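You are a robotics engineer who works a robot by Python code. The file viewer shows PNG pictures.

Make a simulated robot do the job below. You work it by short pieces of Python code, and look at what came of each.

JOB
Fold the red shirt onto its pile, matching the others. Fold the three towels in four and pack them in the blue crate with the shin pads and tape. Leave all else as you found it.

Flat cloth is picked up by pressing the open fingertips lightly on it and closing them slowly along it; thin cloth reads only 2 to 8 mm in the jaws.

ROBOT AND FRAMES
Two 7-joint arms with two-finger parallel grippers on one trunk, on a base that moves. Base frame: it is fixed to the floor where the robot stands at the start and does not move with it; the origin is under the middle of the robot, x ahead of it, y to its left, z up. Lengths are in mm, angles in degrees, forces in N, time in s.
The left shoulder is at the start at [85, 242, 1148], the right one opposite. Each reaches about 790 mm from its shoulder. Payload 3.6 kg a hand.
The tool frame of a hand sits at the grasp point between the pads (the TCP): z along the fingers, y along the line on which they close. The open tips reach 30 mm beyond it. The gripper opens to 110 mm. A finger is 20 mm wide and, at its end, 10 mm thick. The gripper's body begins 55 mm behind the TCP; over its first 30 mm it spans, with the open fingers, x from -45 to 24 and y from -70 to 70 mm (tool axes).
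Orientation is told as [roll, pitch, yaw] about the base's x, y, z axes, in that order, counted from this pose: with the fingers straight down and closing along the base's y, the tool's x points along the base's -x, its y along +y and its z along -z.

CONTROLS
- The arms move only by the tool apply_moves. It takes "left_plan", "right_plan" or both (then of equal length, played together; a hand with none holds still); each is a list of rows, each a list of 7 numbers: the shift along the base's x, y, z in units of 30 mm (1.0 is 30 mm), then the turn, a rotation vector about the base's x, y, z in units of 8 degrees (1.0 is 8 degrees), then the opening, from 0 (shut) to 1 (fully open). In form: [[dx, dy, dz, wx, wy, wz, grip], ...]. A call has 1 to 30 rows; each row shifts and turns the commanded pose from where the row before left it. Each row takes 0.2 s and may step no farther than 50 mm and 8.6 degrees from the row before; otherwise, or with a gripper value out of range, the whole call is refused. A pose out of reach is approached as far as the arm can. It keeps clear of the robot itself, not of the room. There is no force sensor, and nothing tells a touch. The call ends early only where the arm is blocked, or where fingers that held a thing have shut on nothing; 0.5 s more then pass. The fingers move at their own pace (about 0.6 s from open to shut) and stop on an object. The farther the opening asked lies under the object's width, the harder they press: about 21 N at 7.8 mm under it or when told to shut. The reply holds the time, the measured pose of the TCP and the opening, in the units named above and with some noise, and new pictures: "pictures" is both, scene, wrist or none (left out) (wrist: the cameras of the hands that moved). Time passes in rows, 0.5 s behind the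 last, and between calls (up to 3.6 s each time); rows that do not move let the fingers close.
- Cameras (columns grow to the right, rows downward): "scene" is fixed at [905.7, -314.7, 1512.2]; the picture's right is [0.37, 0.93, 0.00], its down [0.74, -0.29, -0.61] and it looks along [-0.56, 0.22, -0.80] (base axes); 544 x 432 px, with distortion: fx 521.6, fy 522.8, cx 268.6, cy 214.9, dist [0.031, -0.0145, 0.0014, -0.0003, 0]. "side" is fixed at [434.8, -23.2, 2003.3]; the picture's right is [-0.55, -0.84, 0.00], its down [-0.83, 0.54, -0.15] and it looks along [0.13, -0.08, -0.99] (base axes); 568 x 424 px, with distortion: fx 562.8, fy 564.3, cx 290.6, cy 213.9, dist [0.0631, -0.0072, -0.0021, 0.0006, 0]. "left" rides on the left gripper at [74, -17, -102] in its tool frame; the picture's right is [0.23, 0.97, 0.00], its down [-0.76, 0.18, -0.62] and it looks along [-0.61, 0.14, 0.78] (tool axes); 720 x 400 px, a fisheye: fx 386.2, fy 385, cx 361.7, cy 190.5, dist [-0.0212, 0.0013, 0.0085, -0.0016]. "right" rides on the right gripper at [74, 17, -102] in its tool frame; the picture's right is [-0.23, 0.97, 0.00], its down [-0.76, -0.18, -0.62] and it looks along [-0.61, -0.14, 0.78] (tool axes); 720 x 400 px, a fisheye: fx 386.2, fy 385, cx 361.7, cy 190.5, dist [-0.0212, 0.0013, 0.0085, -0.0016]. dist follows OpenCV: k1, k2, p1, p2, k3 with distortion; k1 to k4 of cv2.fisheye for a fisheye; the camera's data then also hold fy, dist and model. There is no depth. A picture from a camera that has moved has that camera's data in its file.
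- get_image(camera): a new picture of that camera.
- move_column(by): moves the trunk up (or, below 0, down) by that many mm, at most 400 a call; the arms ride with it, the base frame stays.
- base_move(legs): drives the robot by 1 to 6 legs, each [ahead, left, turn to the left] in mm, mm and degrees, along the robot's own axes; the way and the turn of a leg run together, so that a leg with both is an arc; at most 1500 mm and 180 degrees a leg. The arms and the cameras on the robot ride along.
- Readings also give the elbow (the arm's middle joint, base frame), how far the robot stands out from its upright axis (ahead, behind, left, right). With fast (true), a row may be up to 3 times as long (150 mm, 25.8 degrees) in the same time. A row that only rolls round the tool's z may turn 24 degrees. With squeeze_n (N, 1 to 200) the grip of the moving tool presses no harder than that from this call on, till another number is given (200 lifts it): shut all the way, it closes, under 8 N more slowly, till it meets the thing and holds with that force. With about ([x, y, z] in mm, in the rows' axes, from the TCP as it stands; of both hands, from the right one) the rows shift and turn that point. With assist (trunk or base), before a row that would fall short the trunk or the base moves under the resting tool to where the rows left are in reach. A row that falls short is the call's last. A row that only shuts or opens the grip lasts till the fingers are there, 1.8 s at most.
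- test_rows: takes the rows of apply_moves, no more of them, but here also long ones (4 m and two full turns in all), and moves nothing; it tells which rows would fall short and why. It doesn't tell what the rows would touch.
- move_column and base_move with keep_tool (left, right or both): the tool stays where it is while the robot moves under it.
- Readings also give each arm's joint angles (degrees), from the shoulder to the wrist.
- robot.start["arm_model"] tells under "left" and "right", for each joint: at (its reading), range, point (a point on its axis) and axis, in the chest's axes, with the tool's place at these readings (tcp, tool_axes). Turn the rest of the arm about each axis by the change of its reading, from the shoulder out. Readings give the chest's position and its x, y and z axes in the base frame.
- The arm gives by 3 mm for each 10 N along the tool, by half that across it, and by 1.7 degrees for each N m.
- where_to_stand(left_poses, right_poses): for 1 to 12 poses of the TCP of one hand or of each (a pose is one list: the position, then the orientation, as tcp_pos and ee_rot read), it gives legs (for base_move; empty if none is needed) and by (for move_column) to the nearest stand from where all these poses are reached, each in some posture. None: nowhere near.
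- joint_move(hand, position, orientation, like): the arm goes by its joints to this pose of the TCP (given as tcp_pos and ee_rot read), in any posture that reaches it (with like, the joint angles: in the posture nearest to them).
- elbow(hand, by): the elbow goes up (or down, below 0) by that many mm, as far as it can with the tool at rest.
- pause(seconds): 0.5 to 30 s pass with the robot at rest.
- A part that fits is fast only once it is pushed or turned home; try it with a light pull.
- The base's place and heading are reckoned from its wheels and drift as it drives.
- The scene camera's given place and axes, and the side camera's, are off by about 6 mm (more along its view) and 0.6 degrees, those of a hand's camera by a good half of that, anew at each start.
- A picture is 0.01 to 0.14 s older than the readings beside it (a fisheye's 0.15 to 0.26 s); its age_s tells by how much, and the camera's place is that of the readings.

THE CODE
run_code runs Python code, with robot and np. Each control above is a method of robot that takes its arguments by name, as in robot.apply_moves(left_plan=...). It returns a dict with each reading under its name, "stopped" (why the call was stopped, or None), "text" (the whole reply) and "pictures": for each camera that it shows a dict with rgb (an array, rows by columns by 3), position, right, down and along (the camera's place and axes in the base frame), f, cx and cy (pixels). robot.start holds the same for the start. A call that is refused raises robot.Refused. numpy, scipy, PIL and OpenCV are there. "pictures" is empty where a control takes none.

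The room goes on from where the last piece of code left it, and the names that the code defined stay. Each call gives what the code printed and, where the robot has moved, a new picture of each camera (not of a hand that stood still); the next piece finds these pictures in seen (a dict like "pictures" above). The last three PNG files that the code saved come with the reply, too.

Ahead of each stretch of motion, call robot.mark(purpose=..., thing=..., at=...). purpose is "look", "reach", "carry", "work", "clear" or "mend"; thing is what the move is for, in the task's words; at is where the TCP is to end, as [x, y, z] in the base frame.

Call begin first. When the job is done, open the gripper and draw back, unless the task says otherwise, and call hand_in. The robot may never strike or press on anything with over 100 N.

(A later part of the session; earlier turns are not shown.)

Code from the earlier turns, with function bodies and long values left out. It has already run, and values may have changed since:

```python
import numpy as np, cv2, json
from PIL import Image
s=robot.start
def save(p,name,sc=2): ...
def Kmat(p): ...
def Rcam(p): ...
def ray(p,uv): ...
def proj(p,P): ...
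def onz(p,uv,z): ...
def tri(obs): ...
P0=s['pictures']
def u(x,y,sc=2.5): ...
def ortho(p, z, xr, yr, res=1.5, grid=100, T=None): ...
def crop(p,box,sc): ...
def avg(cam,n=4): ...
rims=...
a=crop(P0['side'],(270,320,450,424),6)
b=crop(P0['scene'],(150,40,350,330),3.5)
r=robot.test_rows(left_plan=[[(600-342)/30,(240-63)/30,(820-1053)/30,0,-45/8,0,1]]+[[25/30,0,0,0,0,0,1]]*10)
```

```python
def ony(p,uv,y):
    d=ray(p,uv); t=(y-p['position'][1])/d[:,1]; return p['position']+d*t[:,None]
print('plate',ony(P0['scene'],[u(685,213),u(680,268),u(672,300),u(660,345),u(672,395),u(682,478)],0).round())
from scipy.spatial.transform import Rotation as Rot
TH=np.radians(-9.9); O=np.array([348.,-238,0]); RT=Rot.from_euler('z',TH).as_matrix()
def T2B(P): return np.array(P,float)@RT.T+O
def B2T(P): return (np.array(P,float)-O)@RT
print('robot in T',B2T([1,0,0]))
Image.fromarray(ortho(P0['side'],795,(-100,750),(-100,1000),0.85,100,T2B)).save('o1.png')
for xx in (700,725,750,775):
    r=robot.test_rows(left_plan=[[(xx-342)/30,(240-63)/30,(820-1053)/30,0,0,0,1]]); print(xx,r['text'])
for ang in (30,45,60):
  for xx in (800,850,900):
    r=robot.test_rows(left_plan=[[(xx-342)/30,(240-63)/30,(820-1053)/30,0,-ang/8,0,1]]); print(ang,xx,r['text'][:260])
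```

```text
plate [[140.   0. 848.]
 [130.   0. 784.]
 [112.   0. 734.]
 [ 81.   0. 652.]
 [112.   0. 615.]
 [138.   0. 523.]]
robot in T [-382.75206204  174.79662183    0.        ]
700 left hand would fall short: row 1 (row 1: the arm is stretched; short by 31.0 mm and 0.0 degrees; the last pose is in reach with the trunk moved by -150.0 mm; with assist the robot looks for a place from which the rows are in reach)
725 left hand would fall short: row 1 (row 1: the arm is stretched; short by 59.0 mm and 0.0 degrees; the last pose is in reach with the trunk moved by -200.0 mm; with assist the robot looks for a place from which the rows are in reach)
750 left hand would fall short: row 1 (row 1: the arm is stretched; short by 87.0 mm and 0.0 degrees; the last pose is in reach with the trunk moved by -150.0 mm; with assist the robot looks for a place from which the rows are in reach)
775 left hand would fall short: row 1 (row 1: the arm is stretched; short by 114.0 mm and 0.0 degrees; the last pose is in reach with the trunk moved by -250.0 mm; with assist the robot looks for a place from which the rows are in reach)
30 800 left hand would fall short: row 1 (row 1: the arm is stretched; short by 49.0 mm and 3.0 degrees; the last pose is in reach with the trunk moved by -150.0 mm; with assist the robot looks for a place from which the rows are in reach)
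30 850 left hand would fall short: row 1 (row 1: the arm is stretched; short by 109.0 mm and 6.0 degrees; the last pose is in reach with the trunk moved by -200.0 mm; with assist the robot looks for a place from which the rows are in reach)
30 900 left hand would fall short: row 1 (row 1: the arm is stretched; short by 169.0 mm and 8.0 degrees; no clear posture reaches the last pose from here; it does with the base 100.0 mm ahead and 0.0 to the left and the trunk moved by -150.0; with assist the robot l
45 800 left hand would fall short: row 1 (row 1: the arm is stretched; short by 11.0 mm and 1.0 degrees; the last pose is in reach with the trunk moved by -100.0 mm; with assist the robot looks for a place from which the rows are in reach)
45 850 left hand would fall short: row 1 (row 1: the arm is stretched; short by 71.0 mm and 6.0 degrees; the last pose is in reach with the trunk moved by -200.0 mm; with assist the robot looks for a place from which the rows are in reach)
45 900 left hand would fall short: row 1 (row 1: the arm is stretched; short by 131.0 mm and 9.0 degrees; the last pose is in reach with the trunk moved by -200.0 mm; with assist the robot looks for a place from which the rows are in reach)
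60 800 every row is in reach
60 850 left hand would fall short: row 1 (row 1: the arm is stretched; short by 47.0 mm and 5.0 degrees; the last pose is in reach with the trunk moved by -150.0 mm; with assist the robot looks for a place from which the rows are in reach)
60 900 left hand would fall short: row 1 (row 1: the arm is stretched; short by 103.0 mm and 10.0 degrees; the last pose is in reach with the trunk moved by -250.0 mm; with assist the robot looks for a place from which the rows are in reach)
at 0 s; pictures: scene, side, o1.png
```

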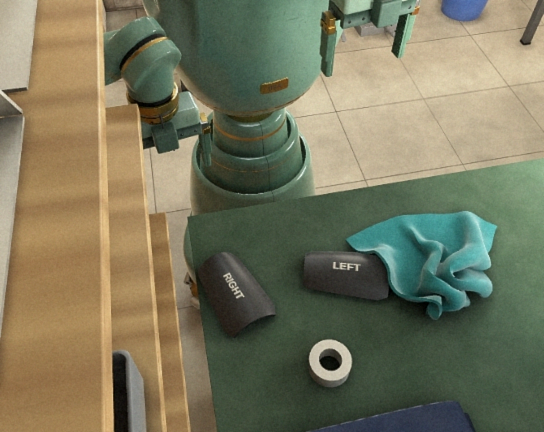

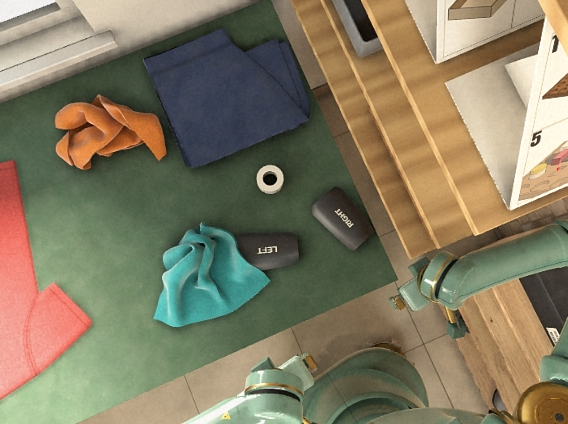

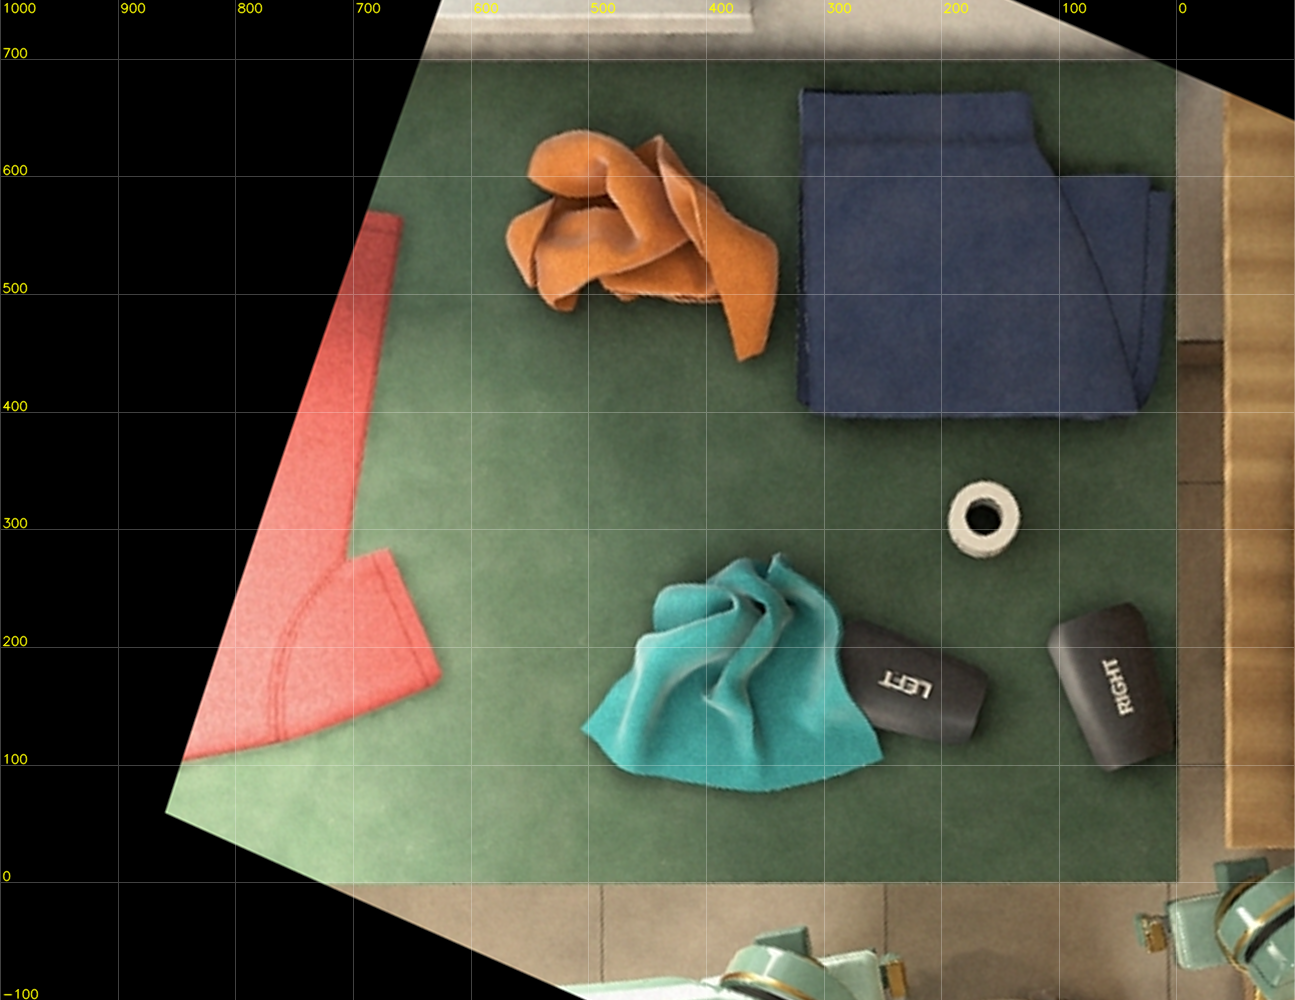

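```python
R0=np.diag([-1.,1,-1])
def rpy2R(rpy): return Rot.from_euler('xyz',rpy,degrees=True).as_matrix()@R0
def R2rpy(R): return Rot.from_matrix(R@R0).as_euler('xyz',degrees=True)
ST={}
def upd(r):
    for k,v in r.items():
        if k not in('pictures','text','arm_model'): ST[k]=v
    return r
upd(s)
def tcpT(h): return B2T(ST[h+'_tcp_pos'])
def RTool(h): return RT.T@rpy2R(ST[h+'_ee_rot'])
def show():
    x,y,hd=ST['robot x, y, heading']
    print('t',ST['clock'],'stopped',ST['stopped'],'baseT',B2T([x,y,0])[:2].round(1),round(hd-np.degrees(TH),1),'chest',ST['chest position'])
    for h in('left','right'):
        print(h,'T',tcpT(h).round(1),'rpyT',R2rpy(RTool(h)).round(1),'w',ST[h+'_gripper_width'],'q',ST[h+'_joint angles'],'elbT',B2T(ST[h+'_elbow']).round())
robot.mark(purpose='reach',thing='red shirt',at=T2B([140,945,1053]).round().tolist())
r=upd(robot.base_move(legs=[[20,300,-9.5],[185,405,0]]))
print(r['text']); show()
print({k:v['position'] for k,v in r['pictures'].items()})
```

```text
clock: 4.8
left_tcp_pos: [641.0, 664.7, 1052.6]
left_ee_rot: [-0.4, 0.1, -10.3]
left_gripper_width: 109.9
left_joint angles: [125.5, 26.1, -94.7, 125.7, 142.3, -98.6, 127.3]
left_elbow: [701.1, 947.9, 1269.9]
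right_tcp_pos: [570.0, 357.6, 922.4]
right_ee_rot: [-0.2, 0.0, -10.3]
right_gripper_width: 109.9
right_joint angles: [75.2, 67.4, -71.6, 143.4, 119.1, -116.4, 113.0]
right_elbow: [417.1, 112.8, 1095.0]
trunk travel left (down, up): [-265.0, 498.0]
robot x, y, heading: [290.2, 663.7, -10.1]
stands out: [420.0, 300.0, 420.0, 580.0]
chest position: [357.3, 651.4, 1151.8]
chest axes: [[0.9679, -0.1741, -0.1814], [0.177, 0.9842, -0.0003], [0.1786, -0.0319, 0.9834]]
t 4.8 stopped None baseT [-212.   878.3] -0.2 chest [357.3, 651.4, 1151.8]
left T [ 133.4  939.6 1052.6] rpyT [-0.4  0.1 -0.4] w 109.9 q [125.5, 26.1, -94.7, 125.7, 142.3, -98.6, 127.3] elbT [ 144. 1229. 1270.]
right T [116.3 624.9 922.4] rpyT [-0.2  0.  -0.4] w 109.9 q [75.2, 67.4, -71.6, 143.4, 119.1, -116.4, 113.0] elbT [   8.  357. 1095.]
{'scene': array([ 905.7, -314.7, 1512.2])}
at 5 s; pictures: scene, right, left, side
```

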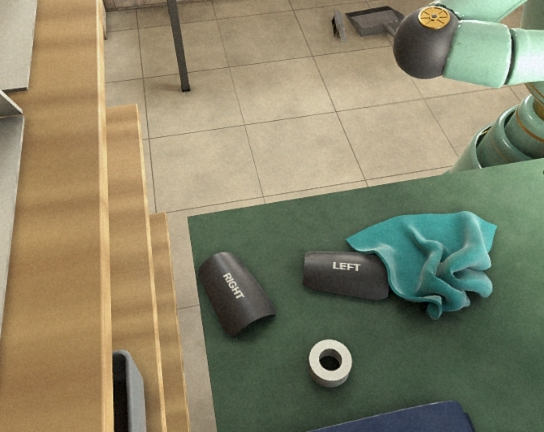

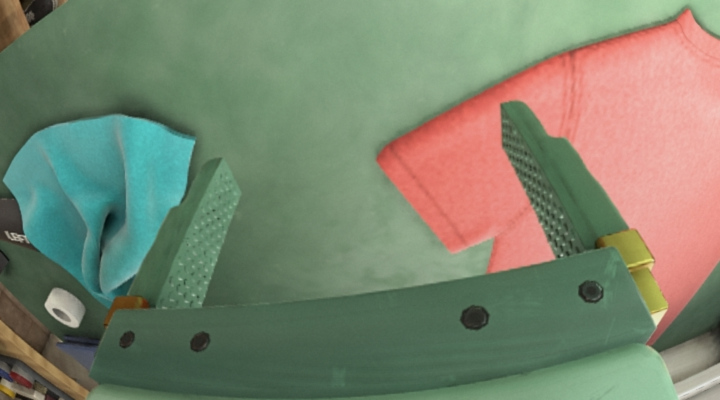

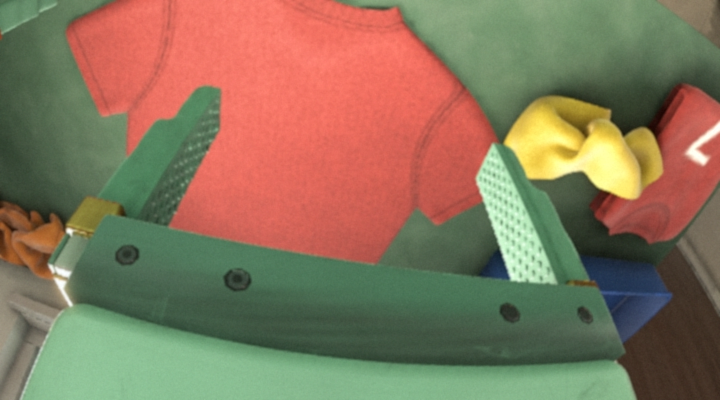

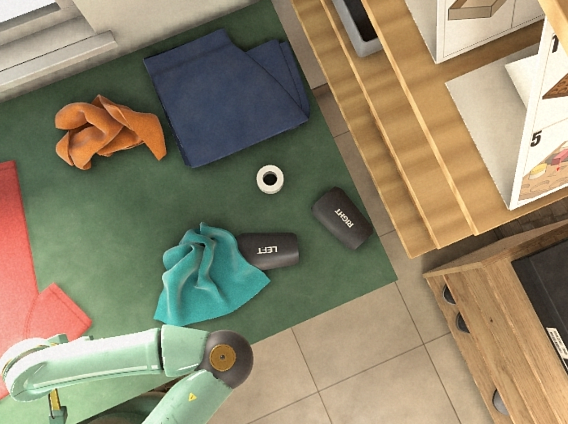

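```python
P1=dict(seen)
Image.fromarray(ortho(P1['left'],795,(-50,750),(500,1750),0.9,100,T2B)).save('o1.png')
Image.fromarray(ortho(P1['right'],795,(-50,750),(100,1100),0.9,100,T2B)).save('o2.png')
save(P1['left'],'a.png',2)
print(B2T(P1['left']['position']),B2T(P1['right']['position']))
```

```text
[  58.59155759  923.52551095 1155.1       ] [  42.28882976  642.94455817 1024.3       ]
at 5 s; pictures: o1.png, o2.png, a.png
```

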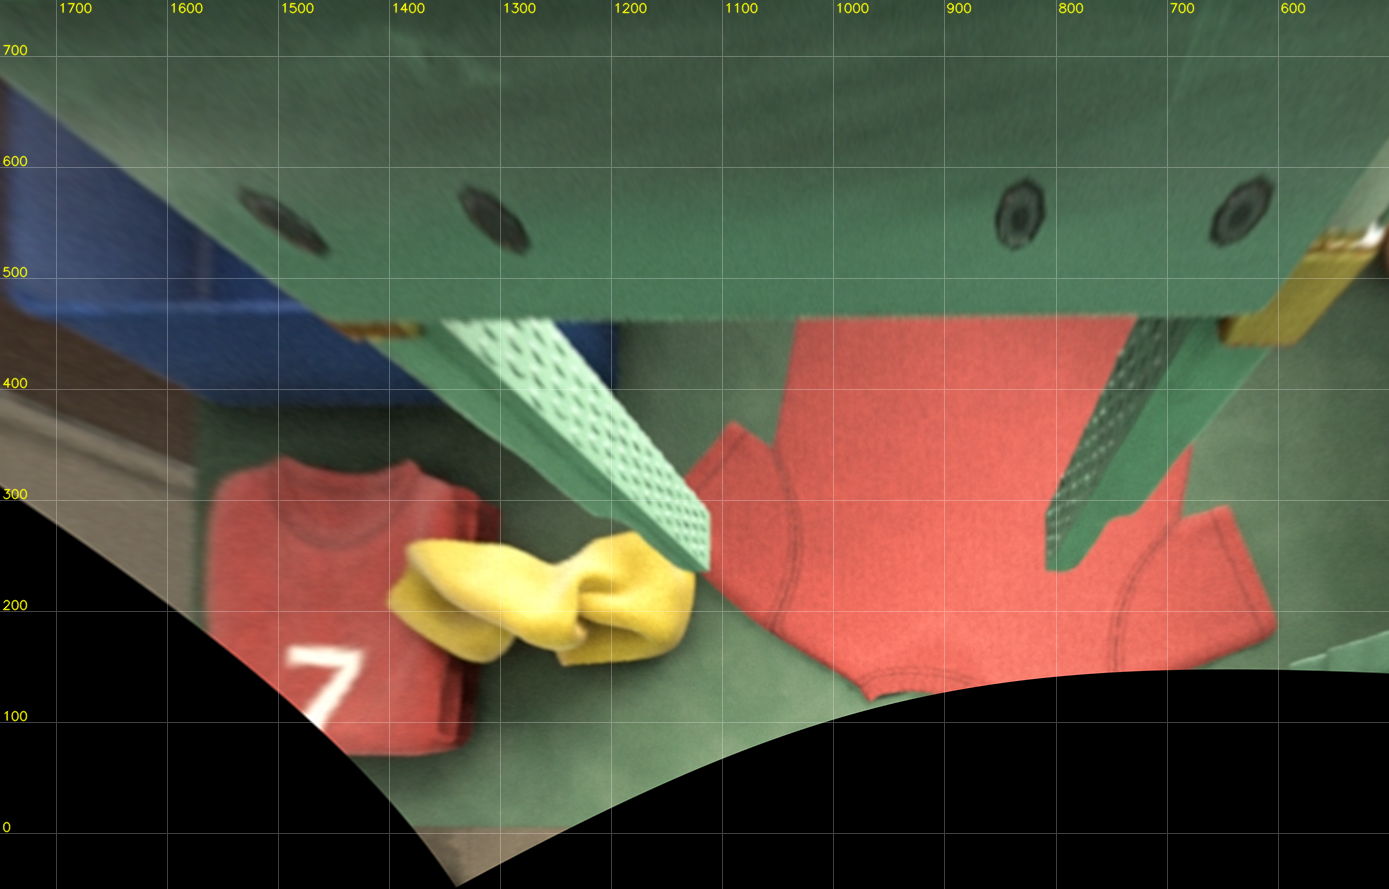

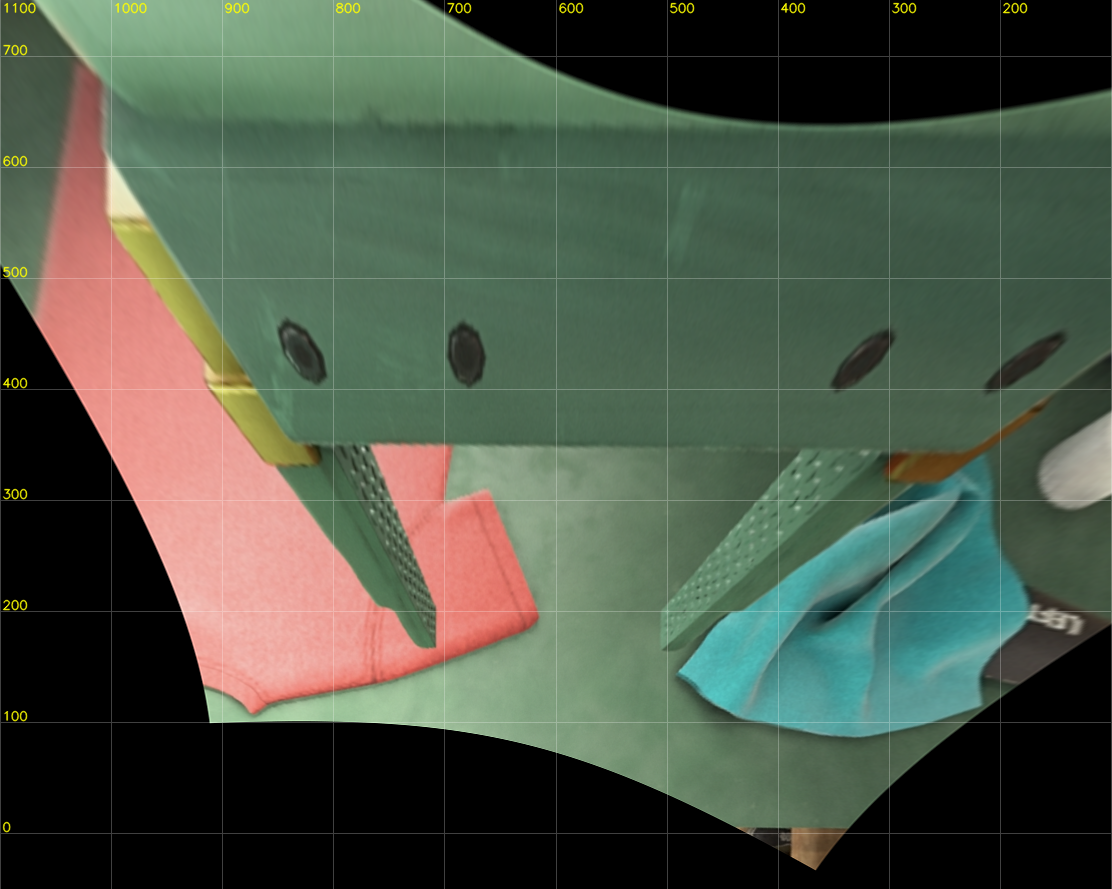

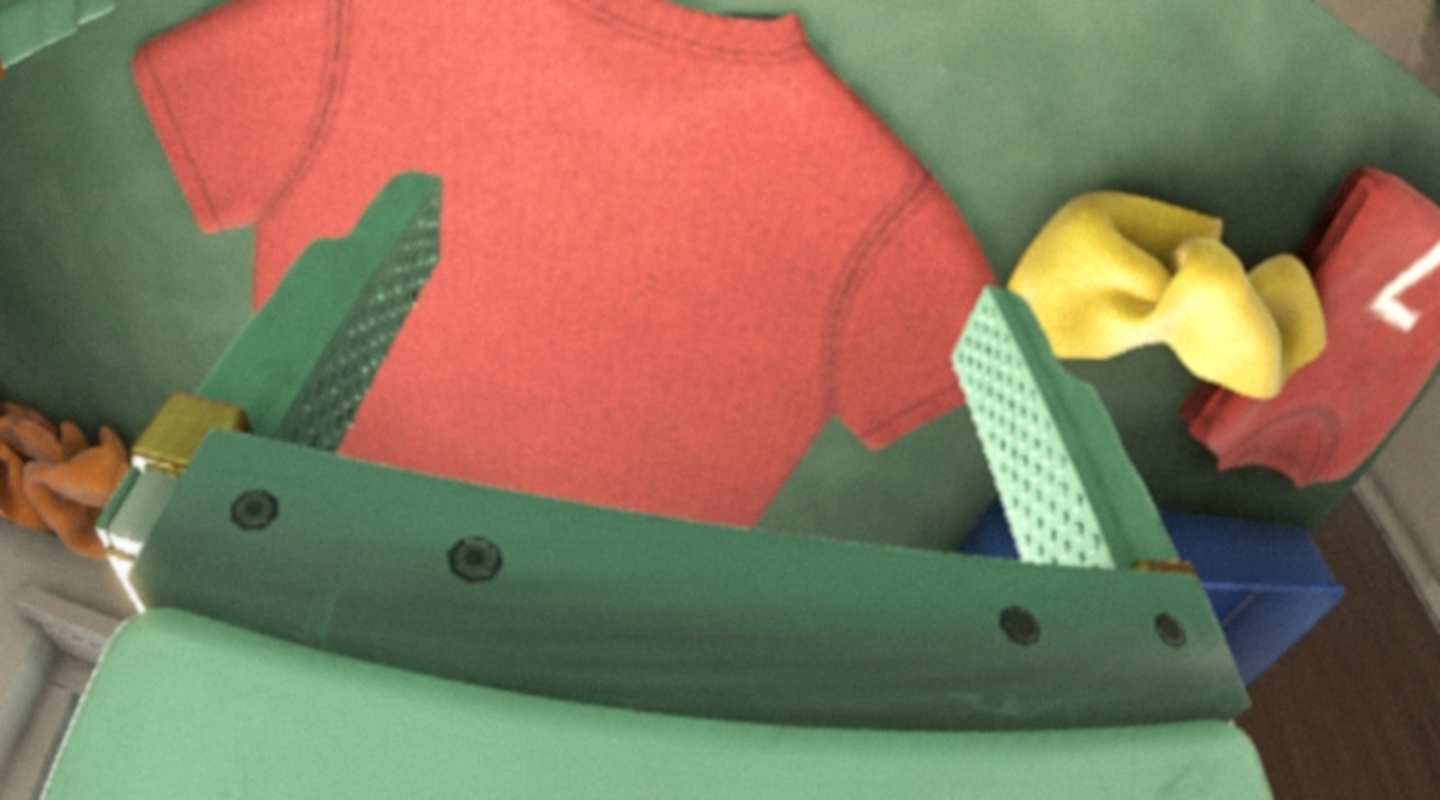

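```python
print('cuff1',B2T(tri([(P1['left'],u(134,52,2)),(P1['right'],(377,158))])[0]),tri([(P1['left'],u(134,52,2)),(P1['right'],(377,158))])[1])
print('cuff2',B2T(tri([(P1['left'],u(204,234,2)),(P1['right'],(453,252))])[0]),tri([(P1['left'],u(204,234,2)),(P1['right'],(453,252))])[1])
CMD={}
def sync(h=None):
    for k in (['left','right'] if h is None else [h]):
        g=CMD[k][2] if k in CMD else 1.0
        CMD[k]=(tcpT(k),RTool(k),g)
sync()
def asR(o): 
    o=np.array(o,float); return o if o.shape==(3,3) else rpy2R(o)
def build(segs,start=None):
    """segs: list of dict(left=(pos,rot,grip),right=...,step=mm per row,n=min rows); None keeps a value"""
    cur=dict(start or CMD); rows={'left':[],'right':[]}; used=set()
    for sg in segs:
        tg={}; n=sg.get('n',1)
        for h in('left','right'):
            p0,Ra,g0=cur[h]
            if sg.get(h) is not None:
                used.add(h); p,o,g=sg[h]
                p=p0 if p is None else np.array(p,float); Rb=Ra if o is None else asR(o); g=g0 if g is None else g
            else: p,Rb,g=p0,Ra,g0
            rv=Rot.from_matrix(Rb@Ra.T).as_rotvec(degrees=True); tg[h]=(p,Rb,g,rv)
            n=max(n,int(np.ceil(np.linalg.norm(p-p0)/sg.get('step',45)-1e-6)),int(np.ceil(np.linalg.norm(rv)/sg.get('rstep',8.4)-1e-6)))
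        for h in('left','right'):
            p0,Ra,g0=cur[h]; p,Rb,g,rv=tg[h]
            for i in range(n):
                gi=g if sg.get('gjump') else g0+(g-g0)*(i+1)/n
                rows[h].append([*(RT@(p-p0)/n/30),*(RT@rv/n/8),float(np.clip(gi,0,1))])
            cur[h]=(p,Rb,g)
    return {h:[[float(x) for x in r] for r in rows[h]] for h in used},cur
def test(segs,start=None):
    rows,cur=build(segs,start); n=len(next(iter(rows.values())))
    if n>30:
        k=int(np.ceil(n/30))
        def merge(rs):
            out=[]
            for i in range(0,len(rs),k):
                c=np.array(rs[i:i+k]); Rm=Rot.identity()
                for q in c: Rm=Rot.from_rotvec(q[3:6]*8,degrees=True)*Rm
                out.append([*map(float,c[:,:3].sum(0)),*map(float,Rm.as_rotvec(degrees=True)/8),float(c[-1,6])])
            return out
        rows={h:merge(v) for h,v in rows.items()}
    r=robot.test_rows(**{h+'_plan':v for h,v in rows.items()}); print(n,'rows:',r['text']); return r['text']
def go(segs,pictures='none',quiet=False,**kw):
    rows,cur=build(segs); n=len(next(iter(rows.values())))
    k=int(np.ceil(n/30)); m=int(np.ceil(n/k))
    for i in range(0,n,m):
        a={h+'_plan':v[i:i+m] for h,v in rows.items()}
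        if pictures!='none' and i+m>=n: a['pictures']=pictures
        r=upd(robot.apply_moves(**a,**kw))
        extra={k2:v for k2,v in r.items() if k2 not in s and k2!='pictures'}
        if extra: print('EXTRA',extra)
        if r['stopped']:
            print('STOPPED',r['stopped']); 
            for h in rows: CMD[h]=(tcpT(h),RTool(h),rows[h][min(i+m,n)-1][6])
            show(); raise RuntimeError('stopped')
    CMD.update(cur)
    if not quiet:
        show()
        for h in rows: print(' err',h,(tcpT(h)-CMD[h][0]).round(1),Rot.from_matrix(RTool(h)@CMD[h][1].T).as_rotvec(degrees=True).round(1))
    return r
def mark(p,t,at): robot.mark(purpose=p,thing=t,at=T2B(at).round().tolist())
segs=[dict(left=([70,1290,1240],[0,0,0],1),right=([70,800,1240],[0,0,0],1))]
test(segs)
```

```text
cuff1 [175.7427822  620.45428075 816.3       ] [3.5, 3.5]
cuff2 [284.18613368 661.00264101 814.9       ] [0.7, 0.7]
9 rows: left hand would fall short: row 5, 6, 7, 8, 9 (row 5: joint 1, 5 at its end (1 is at the shoulder); short by 46.0 mm and 0.0 degrees; another posture of the arm reaches the last pose; with assist the robot looks for a place from which the rows are in reach)
right hand would fall short: row 1, 2, 8, 9 (row 1: joint 4 at its end (1 is at the shoulder); short by 21.0 mm and 0.0 degrees; the last pose is in reach with the trunk moved by -50.0 mm; with assist the robot looks for a place from which the rows are in reach)
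at 5 s; pictures: scene, side
```

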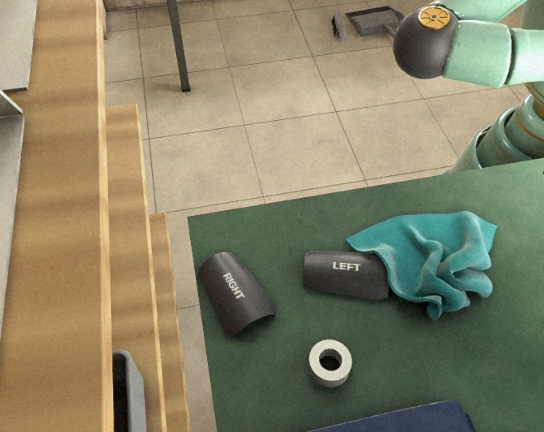

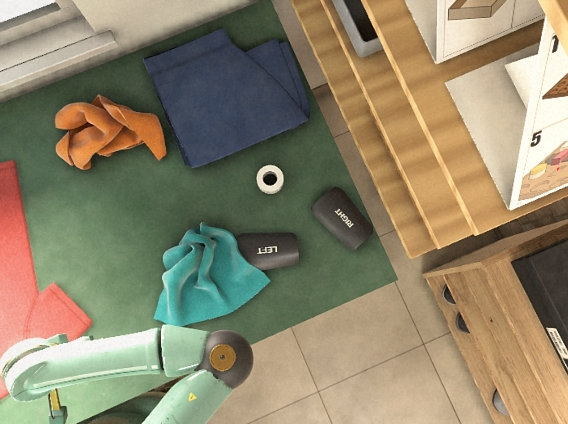

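```python
for L in ([110,1290,1130],[100,1330,1100],[60,1350,1120],[130,1280,1170]):
  for pit in (0,-10):
    print(L,pit); test([dict(left=(L,[0,pit,0],1))])
for Rr in ([170,800,1130],[150,780,1100],[130,800,1160]):
  for pit in (0,-10):
    print(Rr,pit); test([dict(right=([180,690,980],[0,pit/3,0],1)),dict(right=(Rr,[0,pit,0],1))])
```

```text
[110, 1290, 1130] 0
8 rows: left hand would fall short: row 7, 8 (row 7: joint 1, 5 at its end (1 is at the shoulder); short by 41.0 mm and 0.0 degrees; another posture of the arm reaches the last pose; with assist the robot looks for a place from which the rows are in reach)
[110, 1290, 1130] -10
8 rows: left hand would fall short: row 7, 8 (row 7: joint 1, 5 at its end (1 is at the shoulder); short by 10.0 mm and 0.0 degrees; another posture of the arm reaches the last pose; with assist the robot looks for a place from which the rows are in reach)
[100, 1330, 1100] 0
9 rows: left hand would fall short: row 7, 8, 9 (row 7: joint 1, 5 at its end (1 is at the shoulder); short by 8.0 mm and 0.0 degrees; another posture of the arm reaches the last pose; with assist the robot looks for a place from which the rows are in reach)
[100, 1330, 1100] -10
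9 rows: every row is in reach
[60, 1350, 1120] 0
10 rows: left hand would fall short: row 7, 8, 9, 10 (row 7: joint 1, 5 at its end (1 is at the shoulder); short by 35.0 mm and 0.0 degrees; another posture of the arm reaches the last pose; with assist the robot looks for a place from which the rows are in reach)
[60, 1350, 1120] -10
10 rows: left hand would fall short: row 7, 8, 9, 10 (row 7: joint 1, 4, 5 at its end (1 is at the shoulder); short by 19.0 mm and 0.0 degrees; another posture of the arm reaches the last pose; with assist the robot looks for a place from which the rows are in reach)
[130, 1280, 1170] 0
9 rows: left hand would fall short: row 7, 8, 9 (row 7: joint 1, 5 at its end (1 is at the shoulder); short by 31.0 mm and 0.0 degrees; another posture of the arm reaches the last pose; with assist the robot looks for a place from which the rows are in reach)
[130, 1280, 1170] -10
9 rows: left hand would fall short: row 8, 9 (row 8: joint 1, 5 at its end (1 is at the shoulder); short by 28.0 mm and 1.0 degrees; another posture of the arm reaches the last pose; with assist the robot looks for a place from which the rows are in reach)
[170, 800, 1130] 0
8 rows: every row is in reach
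[170, 800, 1130] -10
8 rows: every row is in reach
[150, 780, 1100] 0
7 rows: every row is in reach
[150, 780, 1100] -10
7 rows: every row is in reach
[130, 800, 1160] 0
8 rows: every row is in reach
[130, 800, 1160] -10
8 rows: every row is in reach
at 5 s; pictures: scene, side
```

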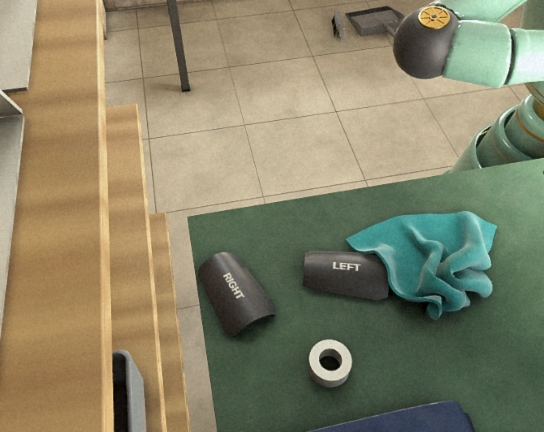

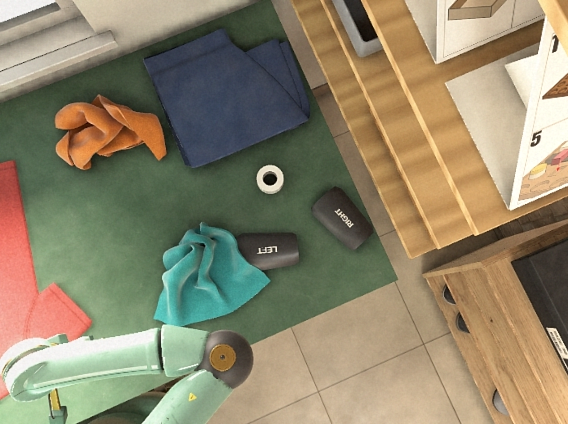

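```python
MASK={}
m=np.zeros((400,720),np.uint8)
cv2.fillPoly(m,[np.array([(0,400),(25,390),(65,305),(50,265),(70,215),(85,198),(105,200),(160,120),(205,86),(222,88),(220,135),(168,226),(370,263),(512,281),(477,178),(495,143),(545,192),(580,281),(597,283),(634,400)])],1); MASK['left']=m
m=np.zeros((400,720),np.uint8)
cv2.fillPoly(m,[np.array([(85,400),(112,297),(130,295),(175,207),(220,157),(241,192),(203,306),(385,290),(557,258),(502,140),(503,101),(520,101),(565,137),(615,232),(640,230),(668,308),(655,345),(685,400)])],1); MASK['right']=m
CAMT={}
for h in('left','right'):
    Rt=rpy2R(ST[h+'_ee_rot']); p=P1[h]
    CAMT[h]=(Rt.T@(p['position']-np.array(ST[h+'_tcp_pos'])),Rt.T@Rcam(p))
    print(h,CAMT[h][0].round(1))
def vcam(h,pos,o):
    Rb=RT@asR(o); p=dict(P1[h]); p['position']=T2B(pos)+Rb@CAMT[h][0]; Rc=Rb@CAMT[h][1]
    p['right'],p['down'],p['along']=Rc.T; return p
def vis(h,pos,o,pts):
    uv=proj(vcam(h,pos,o),T2B(pts)); ok=(uv[:,0]>=3)&(uv[:,0]<717)&(uv[:,1]>=3)&(uv[:,1]<397)
    ii=np.clip(uv,0,[719,399]).astype(int); return ok&(MASK[h][ii[:,1],ii[:,0]]==0)
def vismap(h,pos,o,z=810,xr=(0,700),yr=(500,1600)):
    print(h,pos,o)
    for x in range(xr[1],xr[0]-1,-50):
        ys=np.arange(yr[1],yr[0]-1,-25); v=vis(h,pos,o,[[x,y,z] for y in ys]); print('%4d'%x,''.join('#' if q else ('|' if y%200==0 else '.') for q,y in zip(v,ys)))
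for pos,o in [([130,1220,1100],[0,0,35]),([80,1360,1080],[0,0,0]),([150,1230,1110],[0,0,50])]:
    vismap('left',pos,o); test([dict(left=(pos,o,1))])
vismap('right',[150,830,1180],[0,0,0]); test([dict(right=([180,690,980],[0,0,0],1)),dict(right=([150,830,1180],[0,0,0],1))])
```

```text
left [  74.9  -17.3 -102.3]
right [  74.1   17.2 -102. ]
left [130, 1220, 1100] [0, 0, 35]
 700 |.......|.......|....#######....|.......|....
 650 |.......|.......|...########....|.......|....
 600 |.......|.......|..##########...|.......|....
 550 |.......|.....#.|..##########...|.......|....
 500 |.......|..####.|..###########..|.......|....
 450 |.......|######.|..############.|.......|....
 400 |.....##########|..##########...|.......|....
 350 |..#############|.########......|.......|....
 300 #######################.|.......|.......|....
 250 #####################...|.......|.......|....
 200 ###################.....|.......|.......|....
 150 |.....###########.......|.......|.......|....
 100 |..############.|.......|.......|.......|....
  50 #############...|.......|.......|.......|....
   0 ############....|.......|.......|.......|....
7 rows: every row is in reach
left [80, 1360, 1080] [0, 0, 0]
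 700 |.......|.......|.......|.......#######.|....
 650 |.......|.......|.......|.......######..|....
 600 |.......|.......|.......|......######...|....
 550 |.......|.......|.......|....#######....|....
 500 |.......|.......|.......|...#######.....|....
 450 |.......|.......|.......|.########......|....
 400 ##################.....##########.......|....
 350 #################....###########|.......|....
 300 |###############|...###########.|.......|....
 250 |.#############.|..###########..|.......|....
 200 ##.############.#############...|.......|....
 150 #############################...|.......|....
 100 ##################......|.......|.......|....
  50 #######.|.......|.......|.......|.......|....
   0 ##......|.......|.......|.......|.......|....
10 rows: every row is in reach
left [150, 1230, 1110] [0, 0, 50]
 700 |.......|.....#########.|.......|.......|....
 650 |.......|.....##########|.......|.......|....
 600 |.......|.....############......|.......|....
 550 |.......|#....#############.....|.......|....
 500 |......####....##########.......|.......|....
 450 |.....######...#########|.......|.......|....
 400 |...#########..#######..|.......|.......|....
 350 |.############.#####....|.......|.......|....
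 300 |##################.....|.......|.......|....
 250 ##################......|.......|.......|....
 200 ################|.......|.......|.......|....
 150 ###############.|.......|.......|.......|....
 100 |....#########..|.......|.......|.......|....
  50 |...##########..|.......|.......|.......|....
   0 #############...|.......|.......|.......|....
7 rows: every row is in reach
right [150, 830, 1180] [0, 0, 0]
 700 |##########.....|...########.#########..|....
 650 |.#############.|....########################
 600 |..#############|.....#######################
 550 |...#############......######################
 500 |....##############.....#####################
 450 |.....##############....###################..
 400 |.....###############...|#################...
 350 |......################.|#################.##
 300 |.......#####################################
 250 |.......#####################################
 200 |.......|#####..|############################
 150 |.......|.......|.......|.......|############
 100 |.......|.......|.......|.......|......######
  50 |.......|.......|.......|.......|.......|...#
   0 |.......|.......|.......|.......|.......|....
9 rows: right hand would fall short: row 9 (row 9: joint 5 at its end (1 is at the shoulder); short by 15.0 mm and 0.0 degrees; the last pose is in reach with the trunk moved by 50.0 mm; with assist the robot looks for a place from which the rows are in reach)
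at 5 s; pictures: scene, side
```

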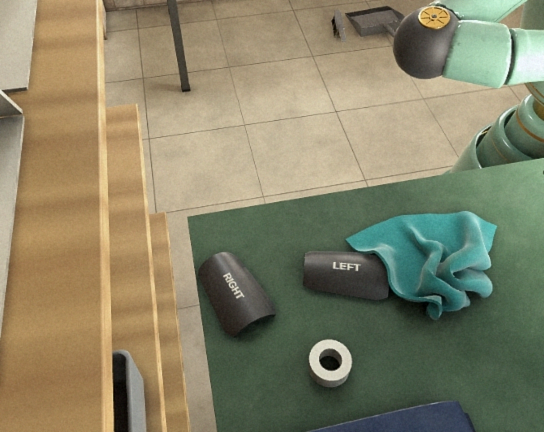

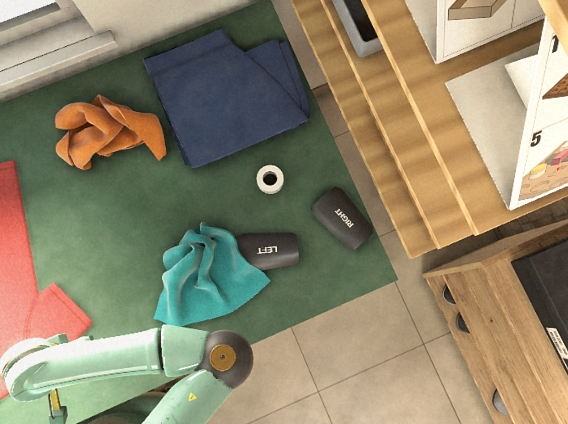

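```python
segs=[dict(left=([140,1240,1090],[0,0,55],1),right=([115,800,985],[0,0,-8],1))]
t=test(segs)
if 'every row' in t:
    mark('look','pile of red shirts',[140,1240,1090])
    go(segs)
    P2={'left':avg('left'),'right':avg('right')}
    Image.fromarray(ortho(P2['left'],830,(-50,750),(1000,1750),0.7,50,T2B)).save('o1.png')
    Image.fromarray(ortho(P2['right'],812,(-50,750),(400,1300),0.8,100,T2B)).save('o2.png')
    save(P2['left'],'a.png',2)
```

```text
7 rows: every row is in reach
EXTRA {"left joints allow a turn about the tool's z of": [330.0, -20.0], "right joints allow a turn about the tool's z of": [100.0, -360.0]}
t 7.3 stopped None baseT [-212.1  878. ] -0.2 chest [357.0, 651.2, 1151.7]
left T [ 139.2 1241.3 1090.1] rpyT [ 0.3 -0.2 55. ] w 109.9 q [150.4, 81.9, -114.8, 127.6, 160.3, -134.0, 152.0] elbT [ -68. 1423. 1194.]
right T [114.3 801.2 985.5] rpyT [ 0.2 -0.2 -8. ] w 109.9 q [98.8, 27.2, -82.4, 133.4, 133.2, -118.0, 153.7] elbT [ 164.  517. 1144.]
 err left [-0.8  1.3  0.1] [0.3 0.1 0. ]
 err right [-0.7  1.2  0.5] [ 0.2 -0.2  0. ]
at 7 s; pictures: scene, right, left, side, o1.png, o2.png, a.png
```

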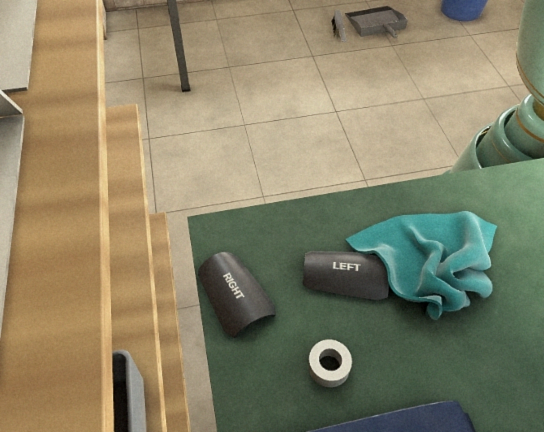

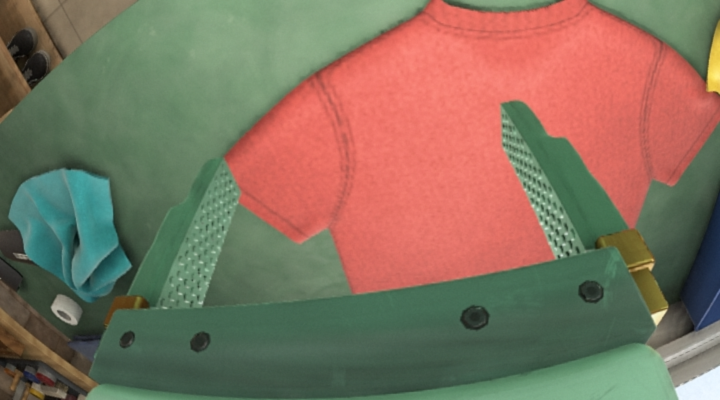

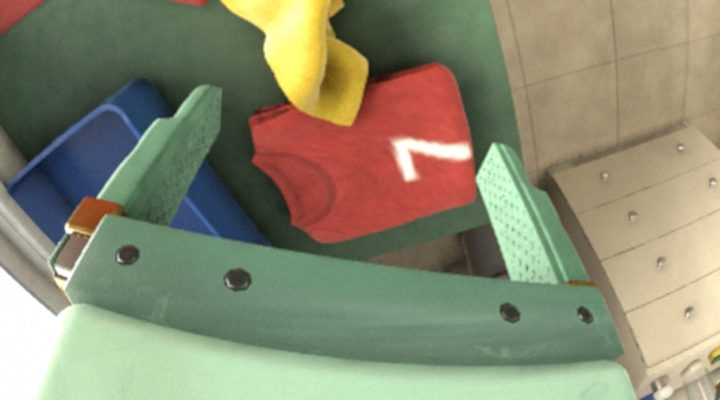

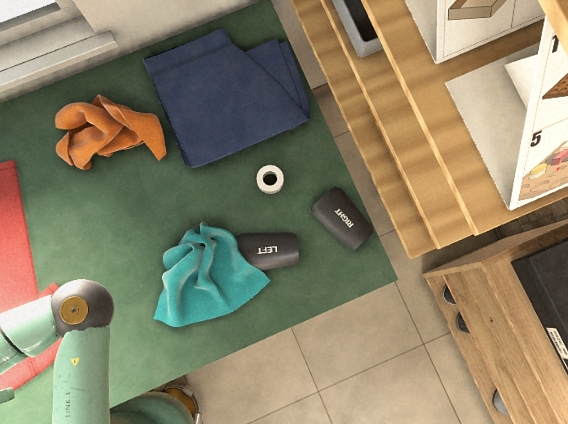

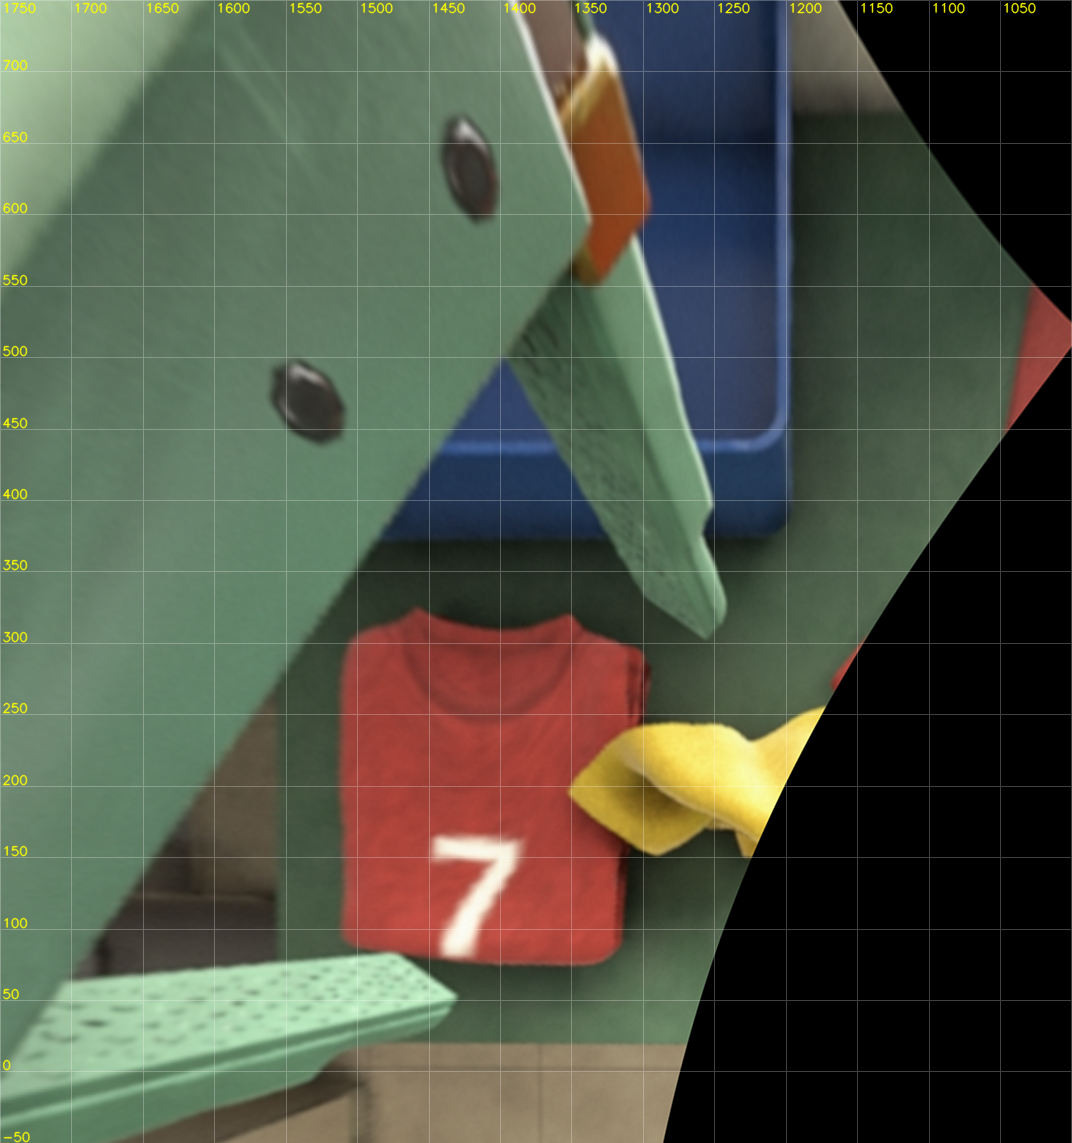

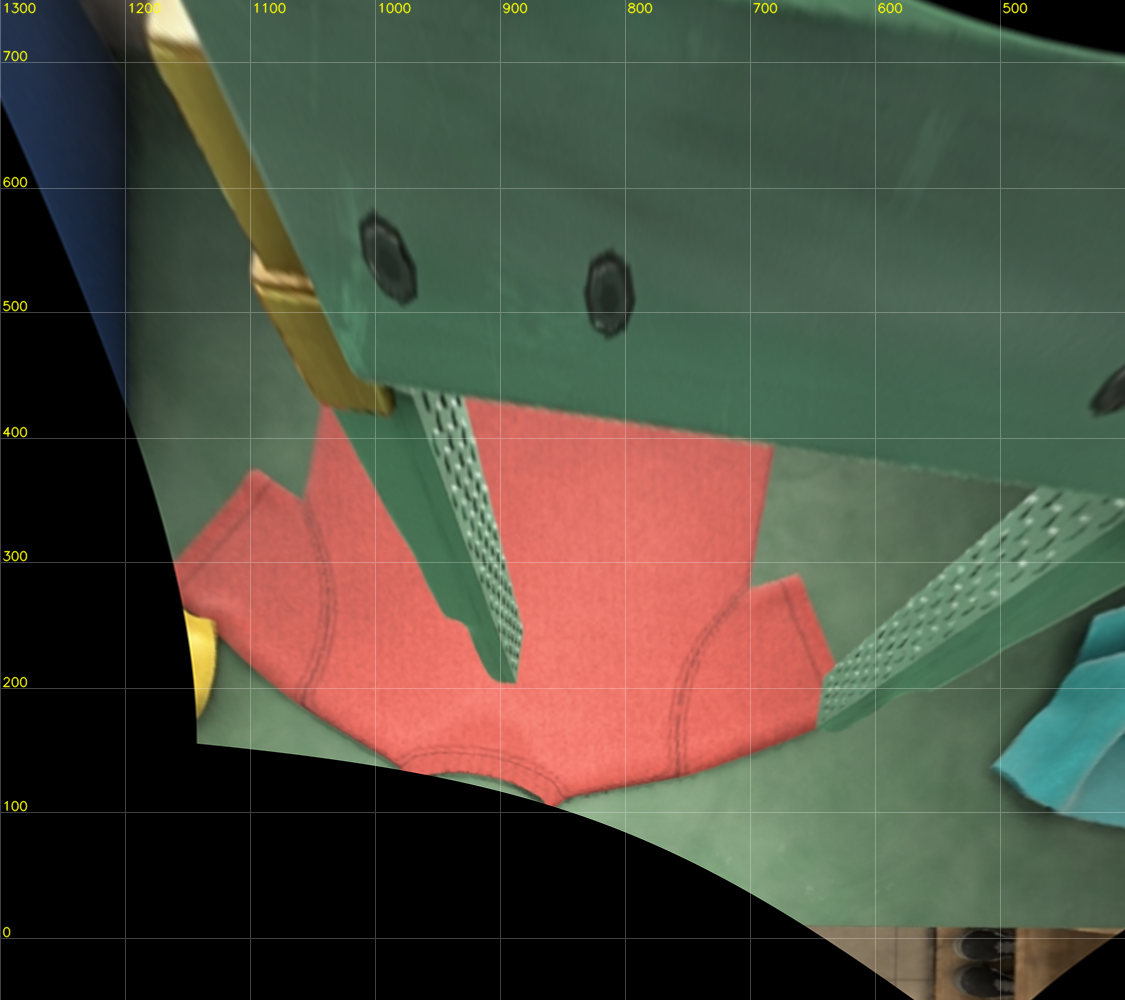

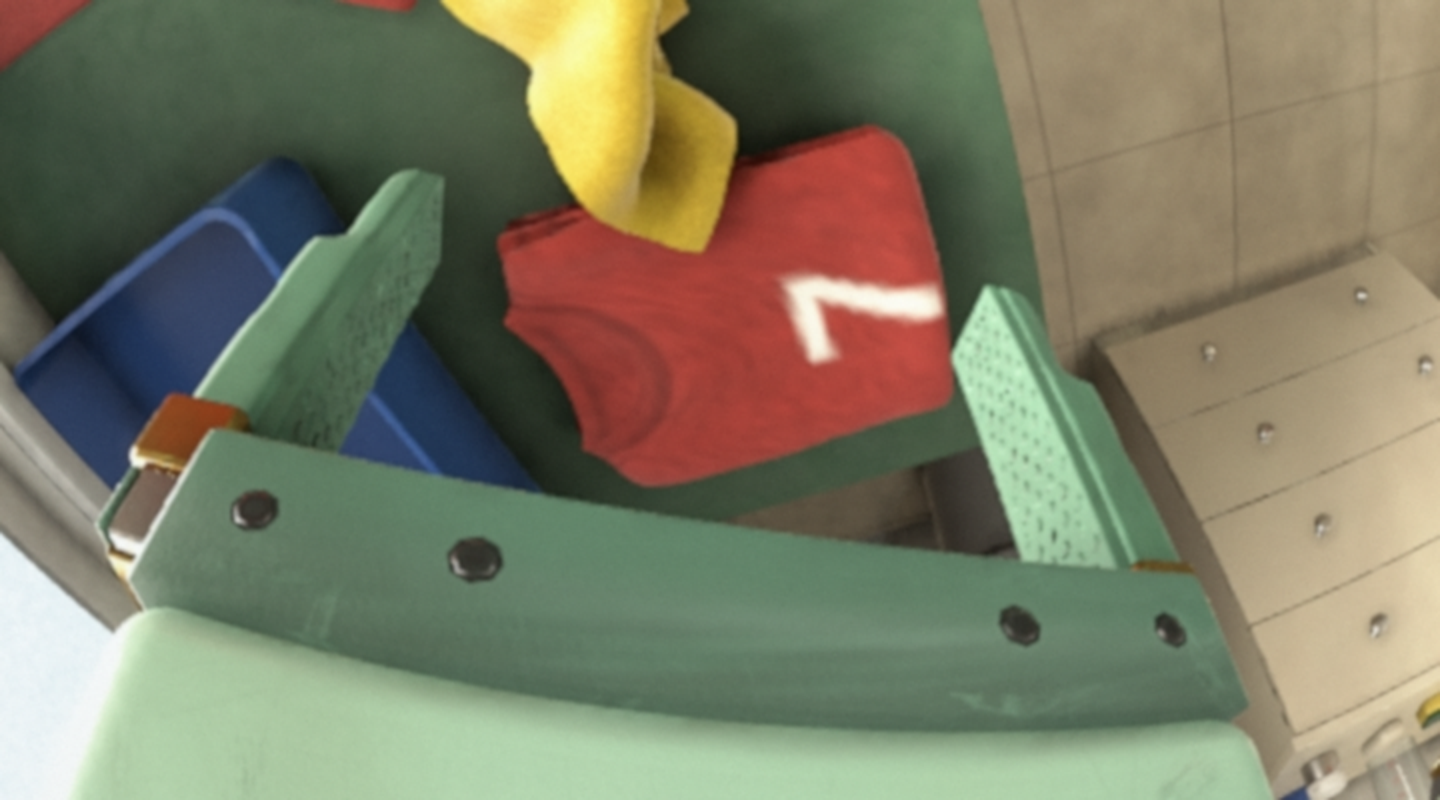

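```python
def triT(obs):
    X,e=tri(obs); return B2T(X).round(1),e
A,B=P1['left'],P2['left']
print('collar R',triT([(A,u(1218,470,2)),(B,u(503,322,2))]))
print('collar L',triT([(A,u(1300,486,2)),(B,u(583,443,2))]))
print('7 top left',triT([(A,u(1410,329,2)),(B,u(818,361,2))]))
print('7 corner',triT([(A,u(1374,305,2)),(B,u(785,279,2))]))
print('yellow tip',triT([(A,u(1326,338,2)),(B,u(701,252,2))]))
print('yellow tip2',triT([(A,u(1272,397,2)),(B,u(612,228,2))]))
print('neck L',triT([(A,u(795,14,2)),(P2['right'],(588,0))]))
print('armpit L',triT([(A,u(834,415,2)),(P2['right'],(652,180))]))
print('cuff L',triT([(A,u(876,450,2)),(P2['right'],(673,186))]))
print('armpit R',triT([(A,u(254,226,2)),(P2['right'],(328,229)),(P1['right'],(495,236))]))
print('cuff R',triT([(A,u(204,234,2)),(P2['right'],(300,244)),(P1['right'],(453,252))]))
print('teal',triT([(P2['right'],(111,179)),(P1['right'],(196,139))]))
for z in (805,810,815):
    print(z,'edge',[B2T(onz(p,[uv],z))[0,:2].round(1) for p,uv in [(B,u(1040,290,2)),(B,u(980,2,2)),(A,u(1312,2,2)),(P2['right'],(128,0)),(P2['right'],(0,122)),(P1['right'],(0,52))]], 'far',B2T(onz(B,[u(2,262,2)],z))[0,:2].round(1))
save(P2['right'],'a.png',2)
Image.fromarray(crop(B,(230,30,500,270),5)).save('b.png')
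```

```text
collar R (array([ 327.1, 1359.5,  811.9]), [3.0, 3.0])
collar L (array([ 326.5, 1464.8,  814.9]), [3.6, 3.6])
7 top left (array([ 160.7, 1456.7,  816.8]), [1.2, 1.2])
7 corner (array([ 157.6, 1392. ,  820.4]), [3.4, 3.4])
yellow tip (array([ 191.9, 1354.8,  827.4]), [4.3, 4.3])
yellow tip2 (array([ 228.6, 1313.3,  848.6]), [1.5, 1.5])
neck L (array([114.6, 958.6, 855.5]), [5.9, 5.9])
armpit L (array([ 319.8, 1039.6,  836.1]), [4.5, 4.5])
cuff L (array([ 336.8, 1070.3,  839.9]), [4.4, 4.4])
armpit R (array([278. , 698.5, 812.5]), [3.2, 3.8, 1.3])
cuff R (array([286.8, 662.1, 814. ]), [3.0, 3.9, 1.3])
teal (array([143.9, 493.2, 797.7]), [0.1, 0.1])
805 edge [array([  14.6, 1464.6]), array([  12.1, 1277.7]), array([   7.9, 1229.3]), array([  3.7, 643.4]), array([  5.8, 391.3]), array([  6.5, 350.7])] far [ 720.7 1123.3]
810 edge [array([  15.8, 1460.8]), array([  13.4, 1276.3]), array([   8.6, 1225. ]), array([  4.4, 646.7]), array([  6.4, 399. ]), array([  7.3, 357.4])] far [ 712.8 1123.9]
815 edge [array([  17., 1457.]), array([  14.6, 1275. ]), array([   9.3, 1220.6]), array([  5.1, 650. ]), array([  7.1, 406.8]), array([  8.1, 364. ])] far [ 704.9 1124.5]
at 7 s; pictures: a.png, b.png
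```

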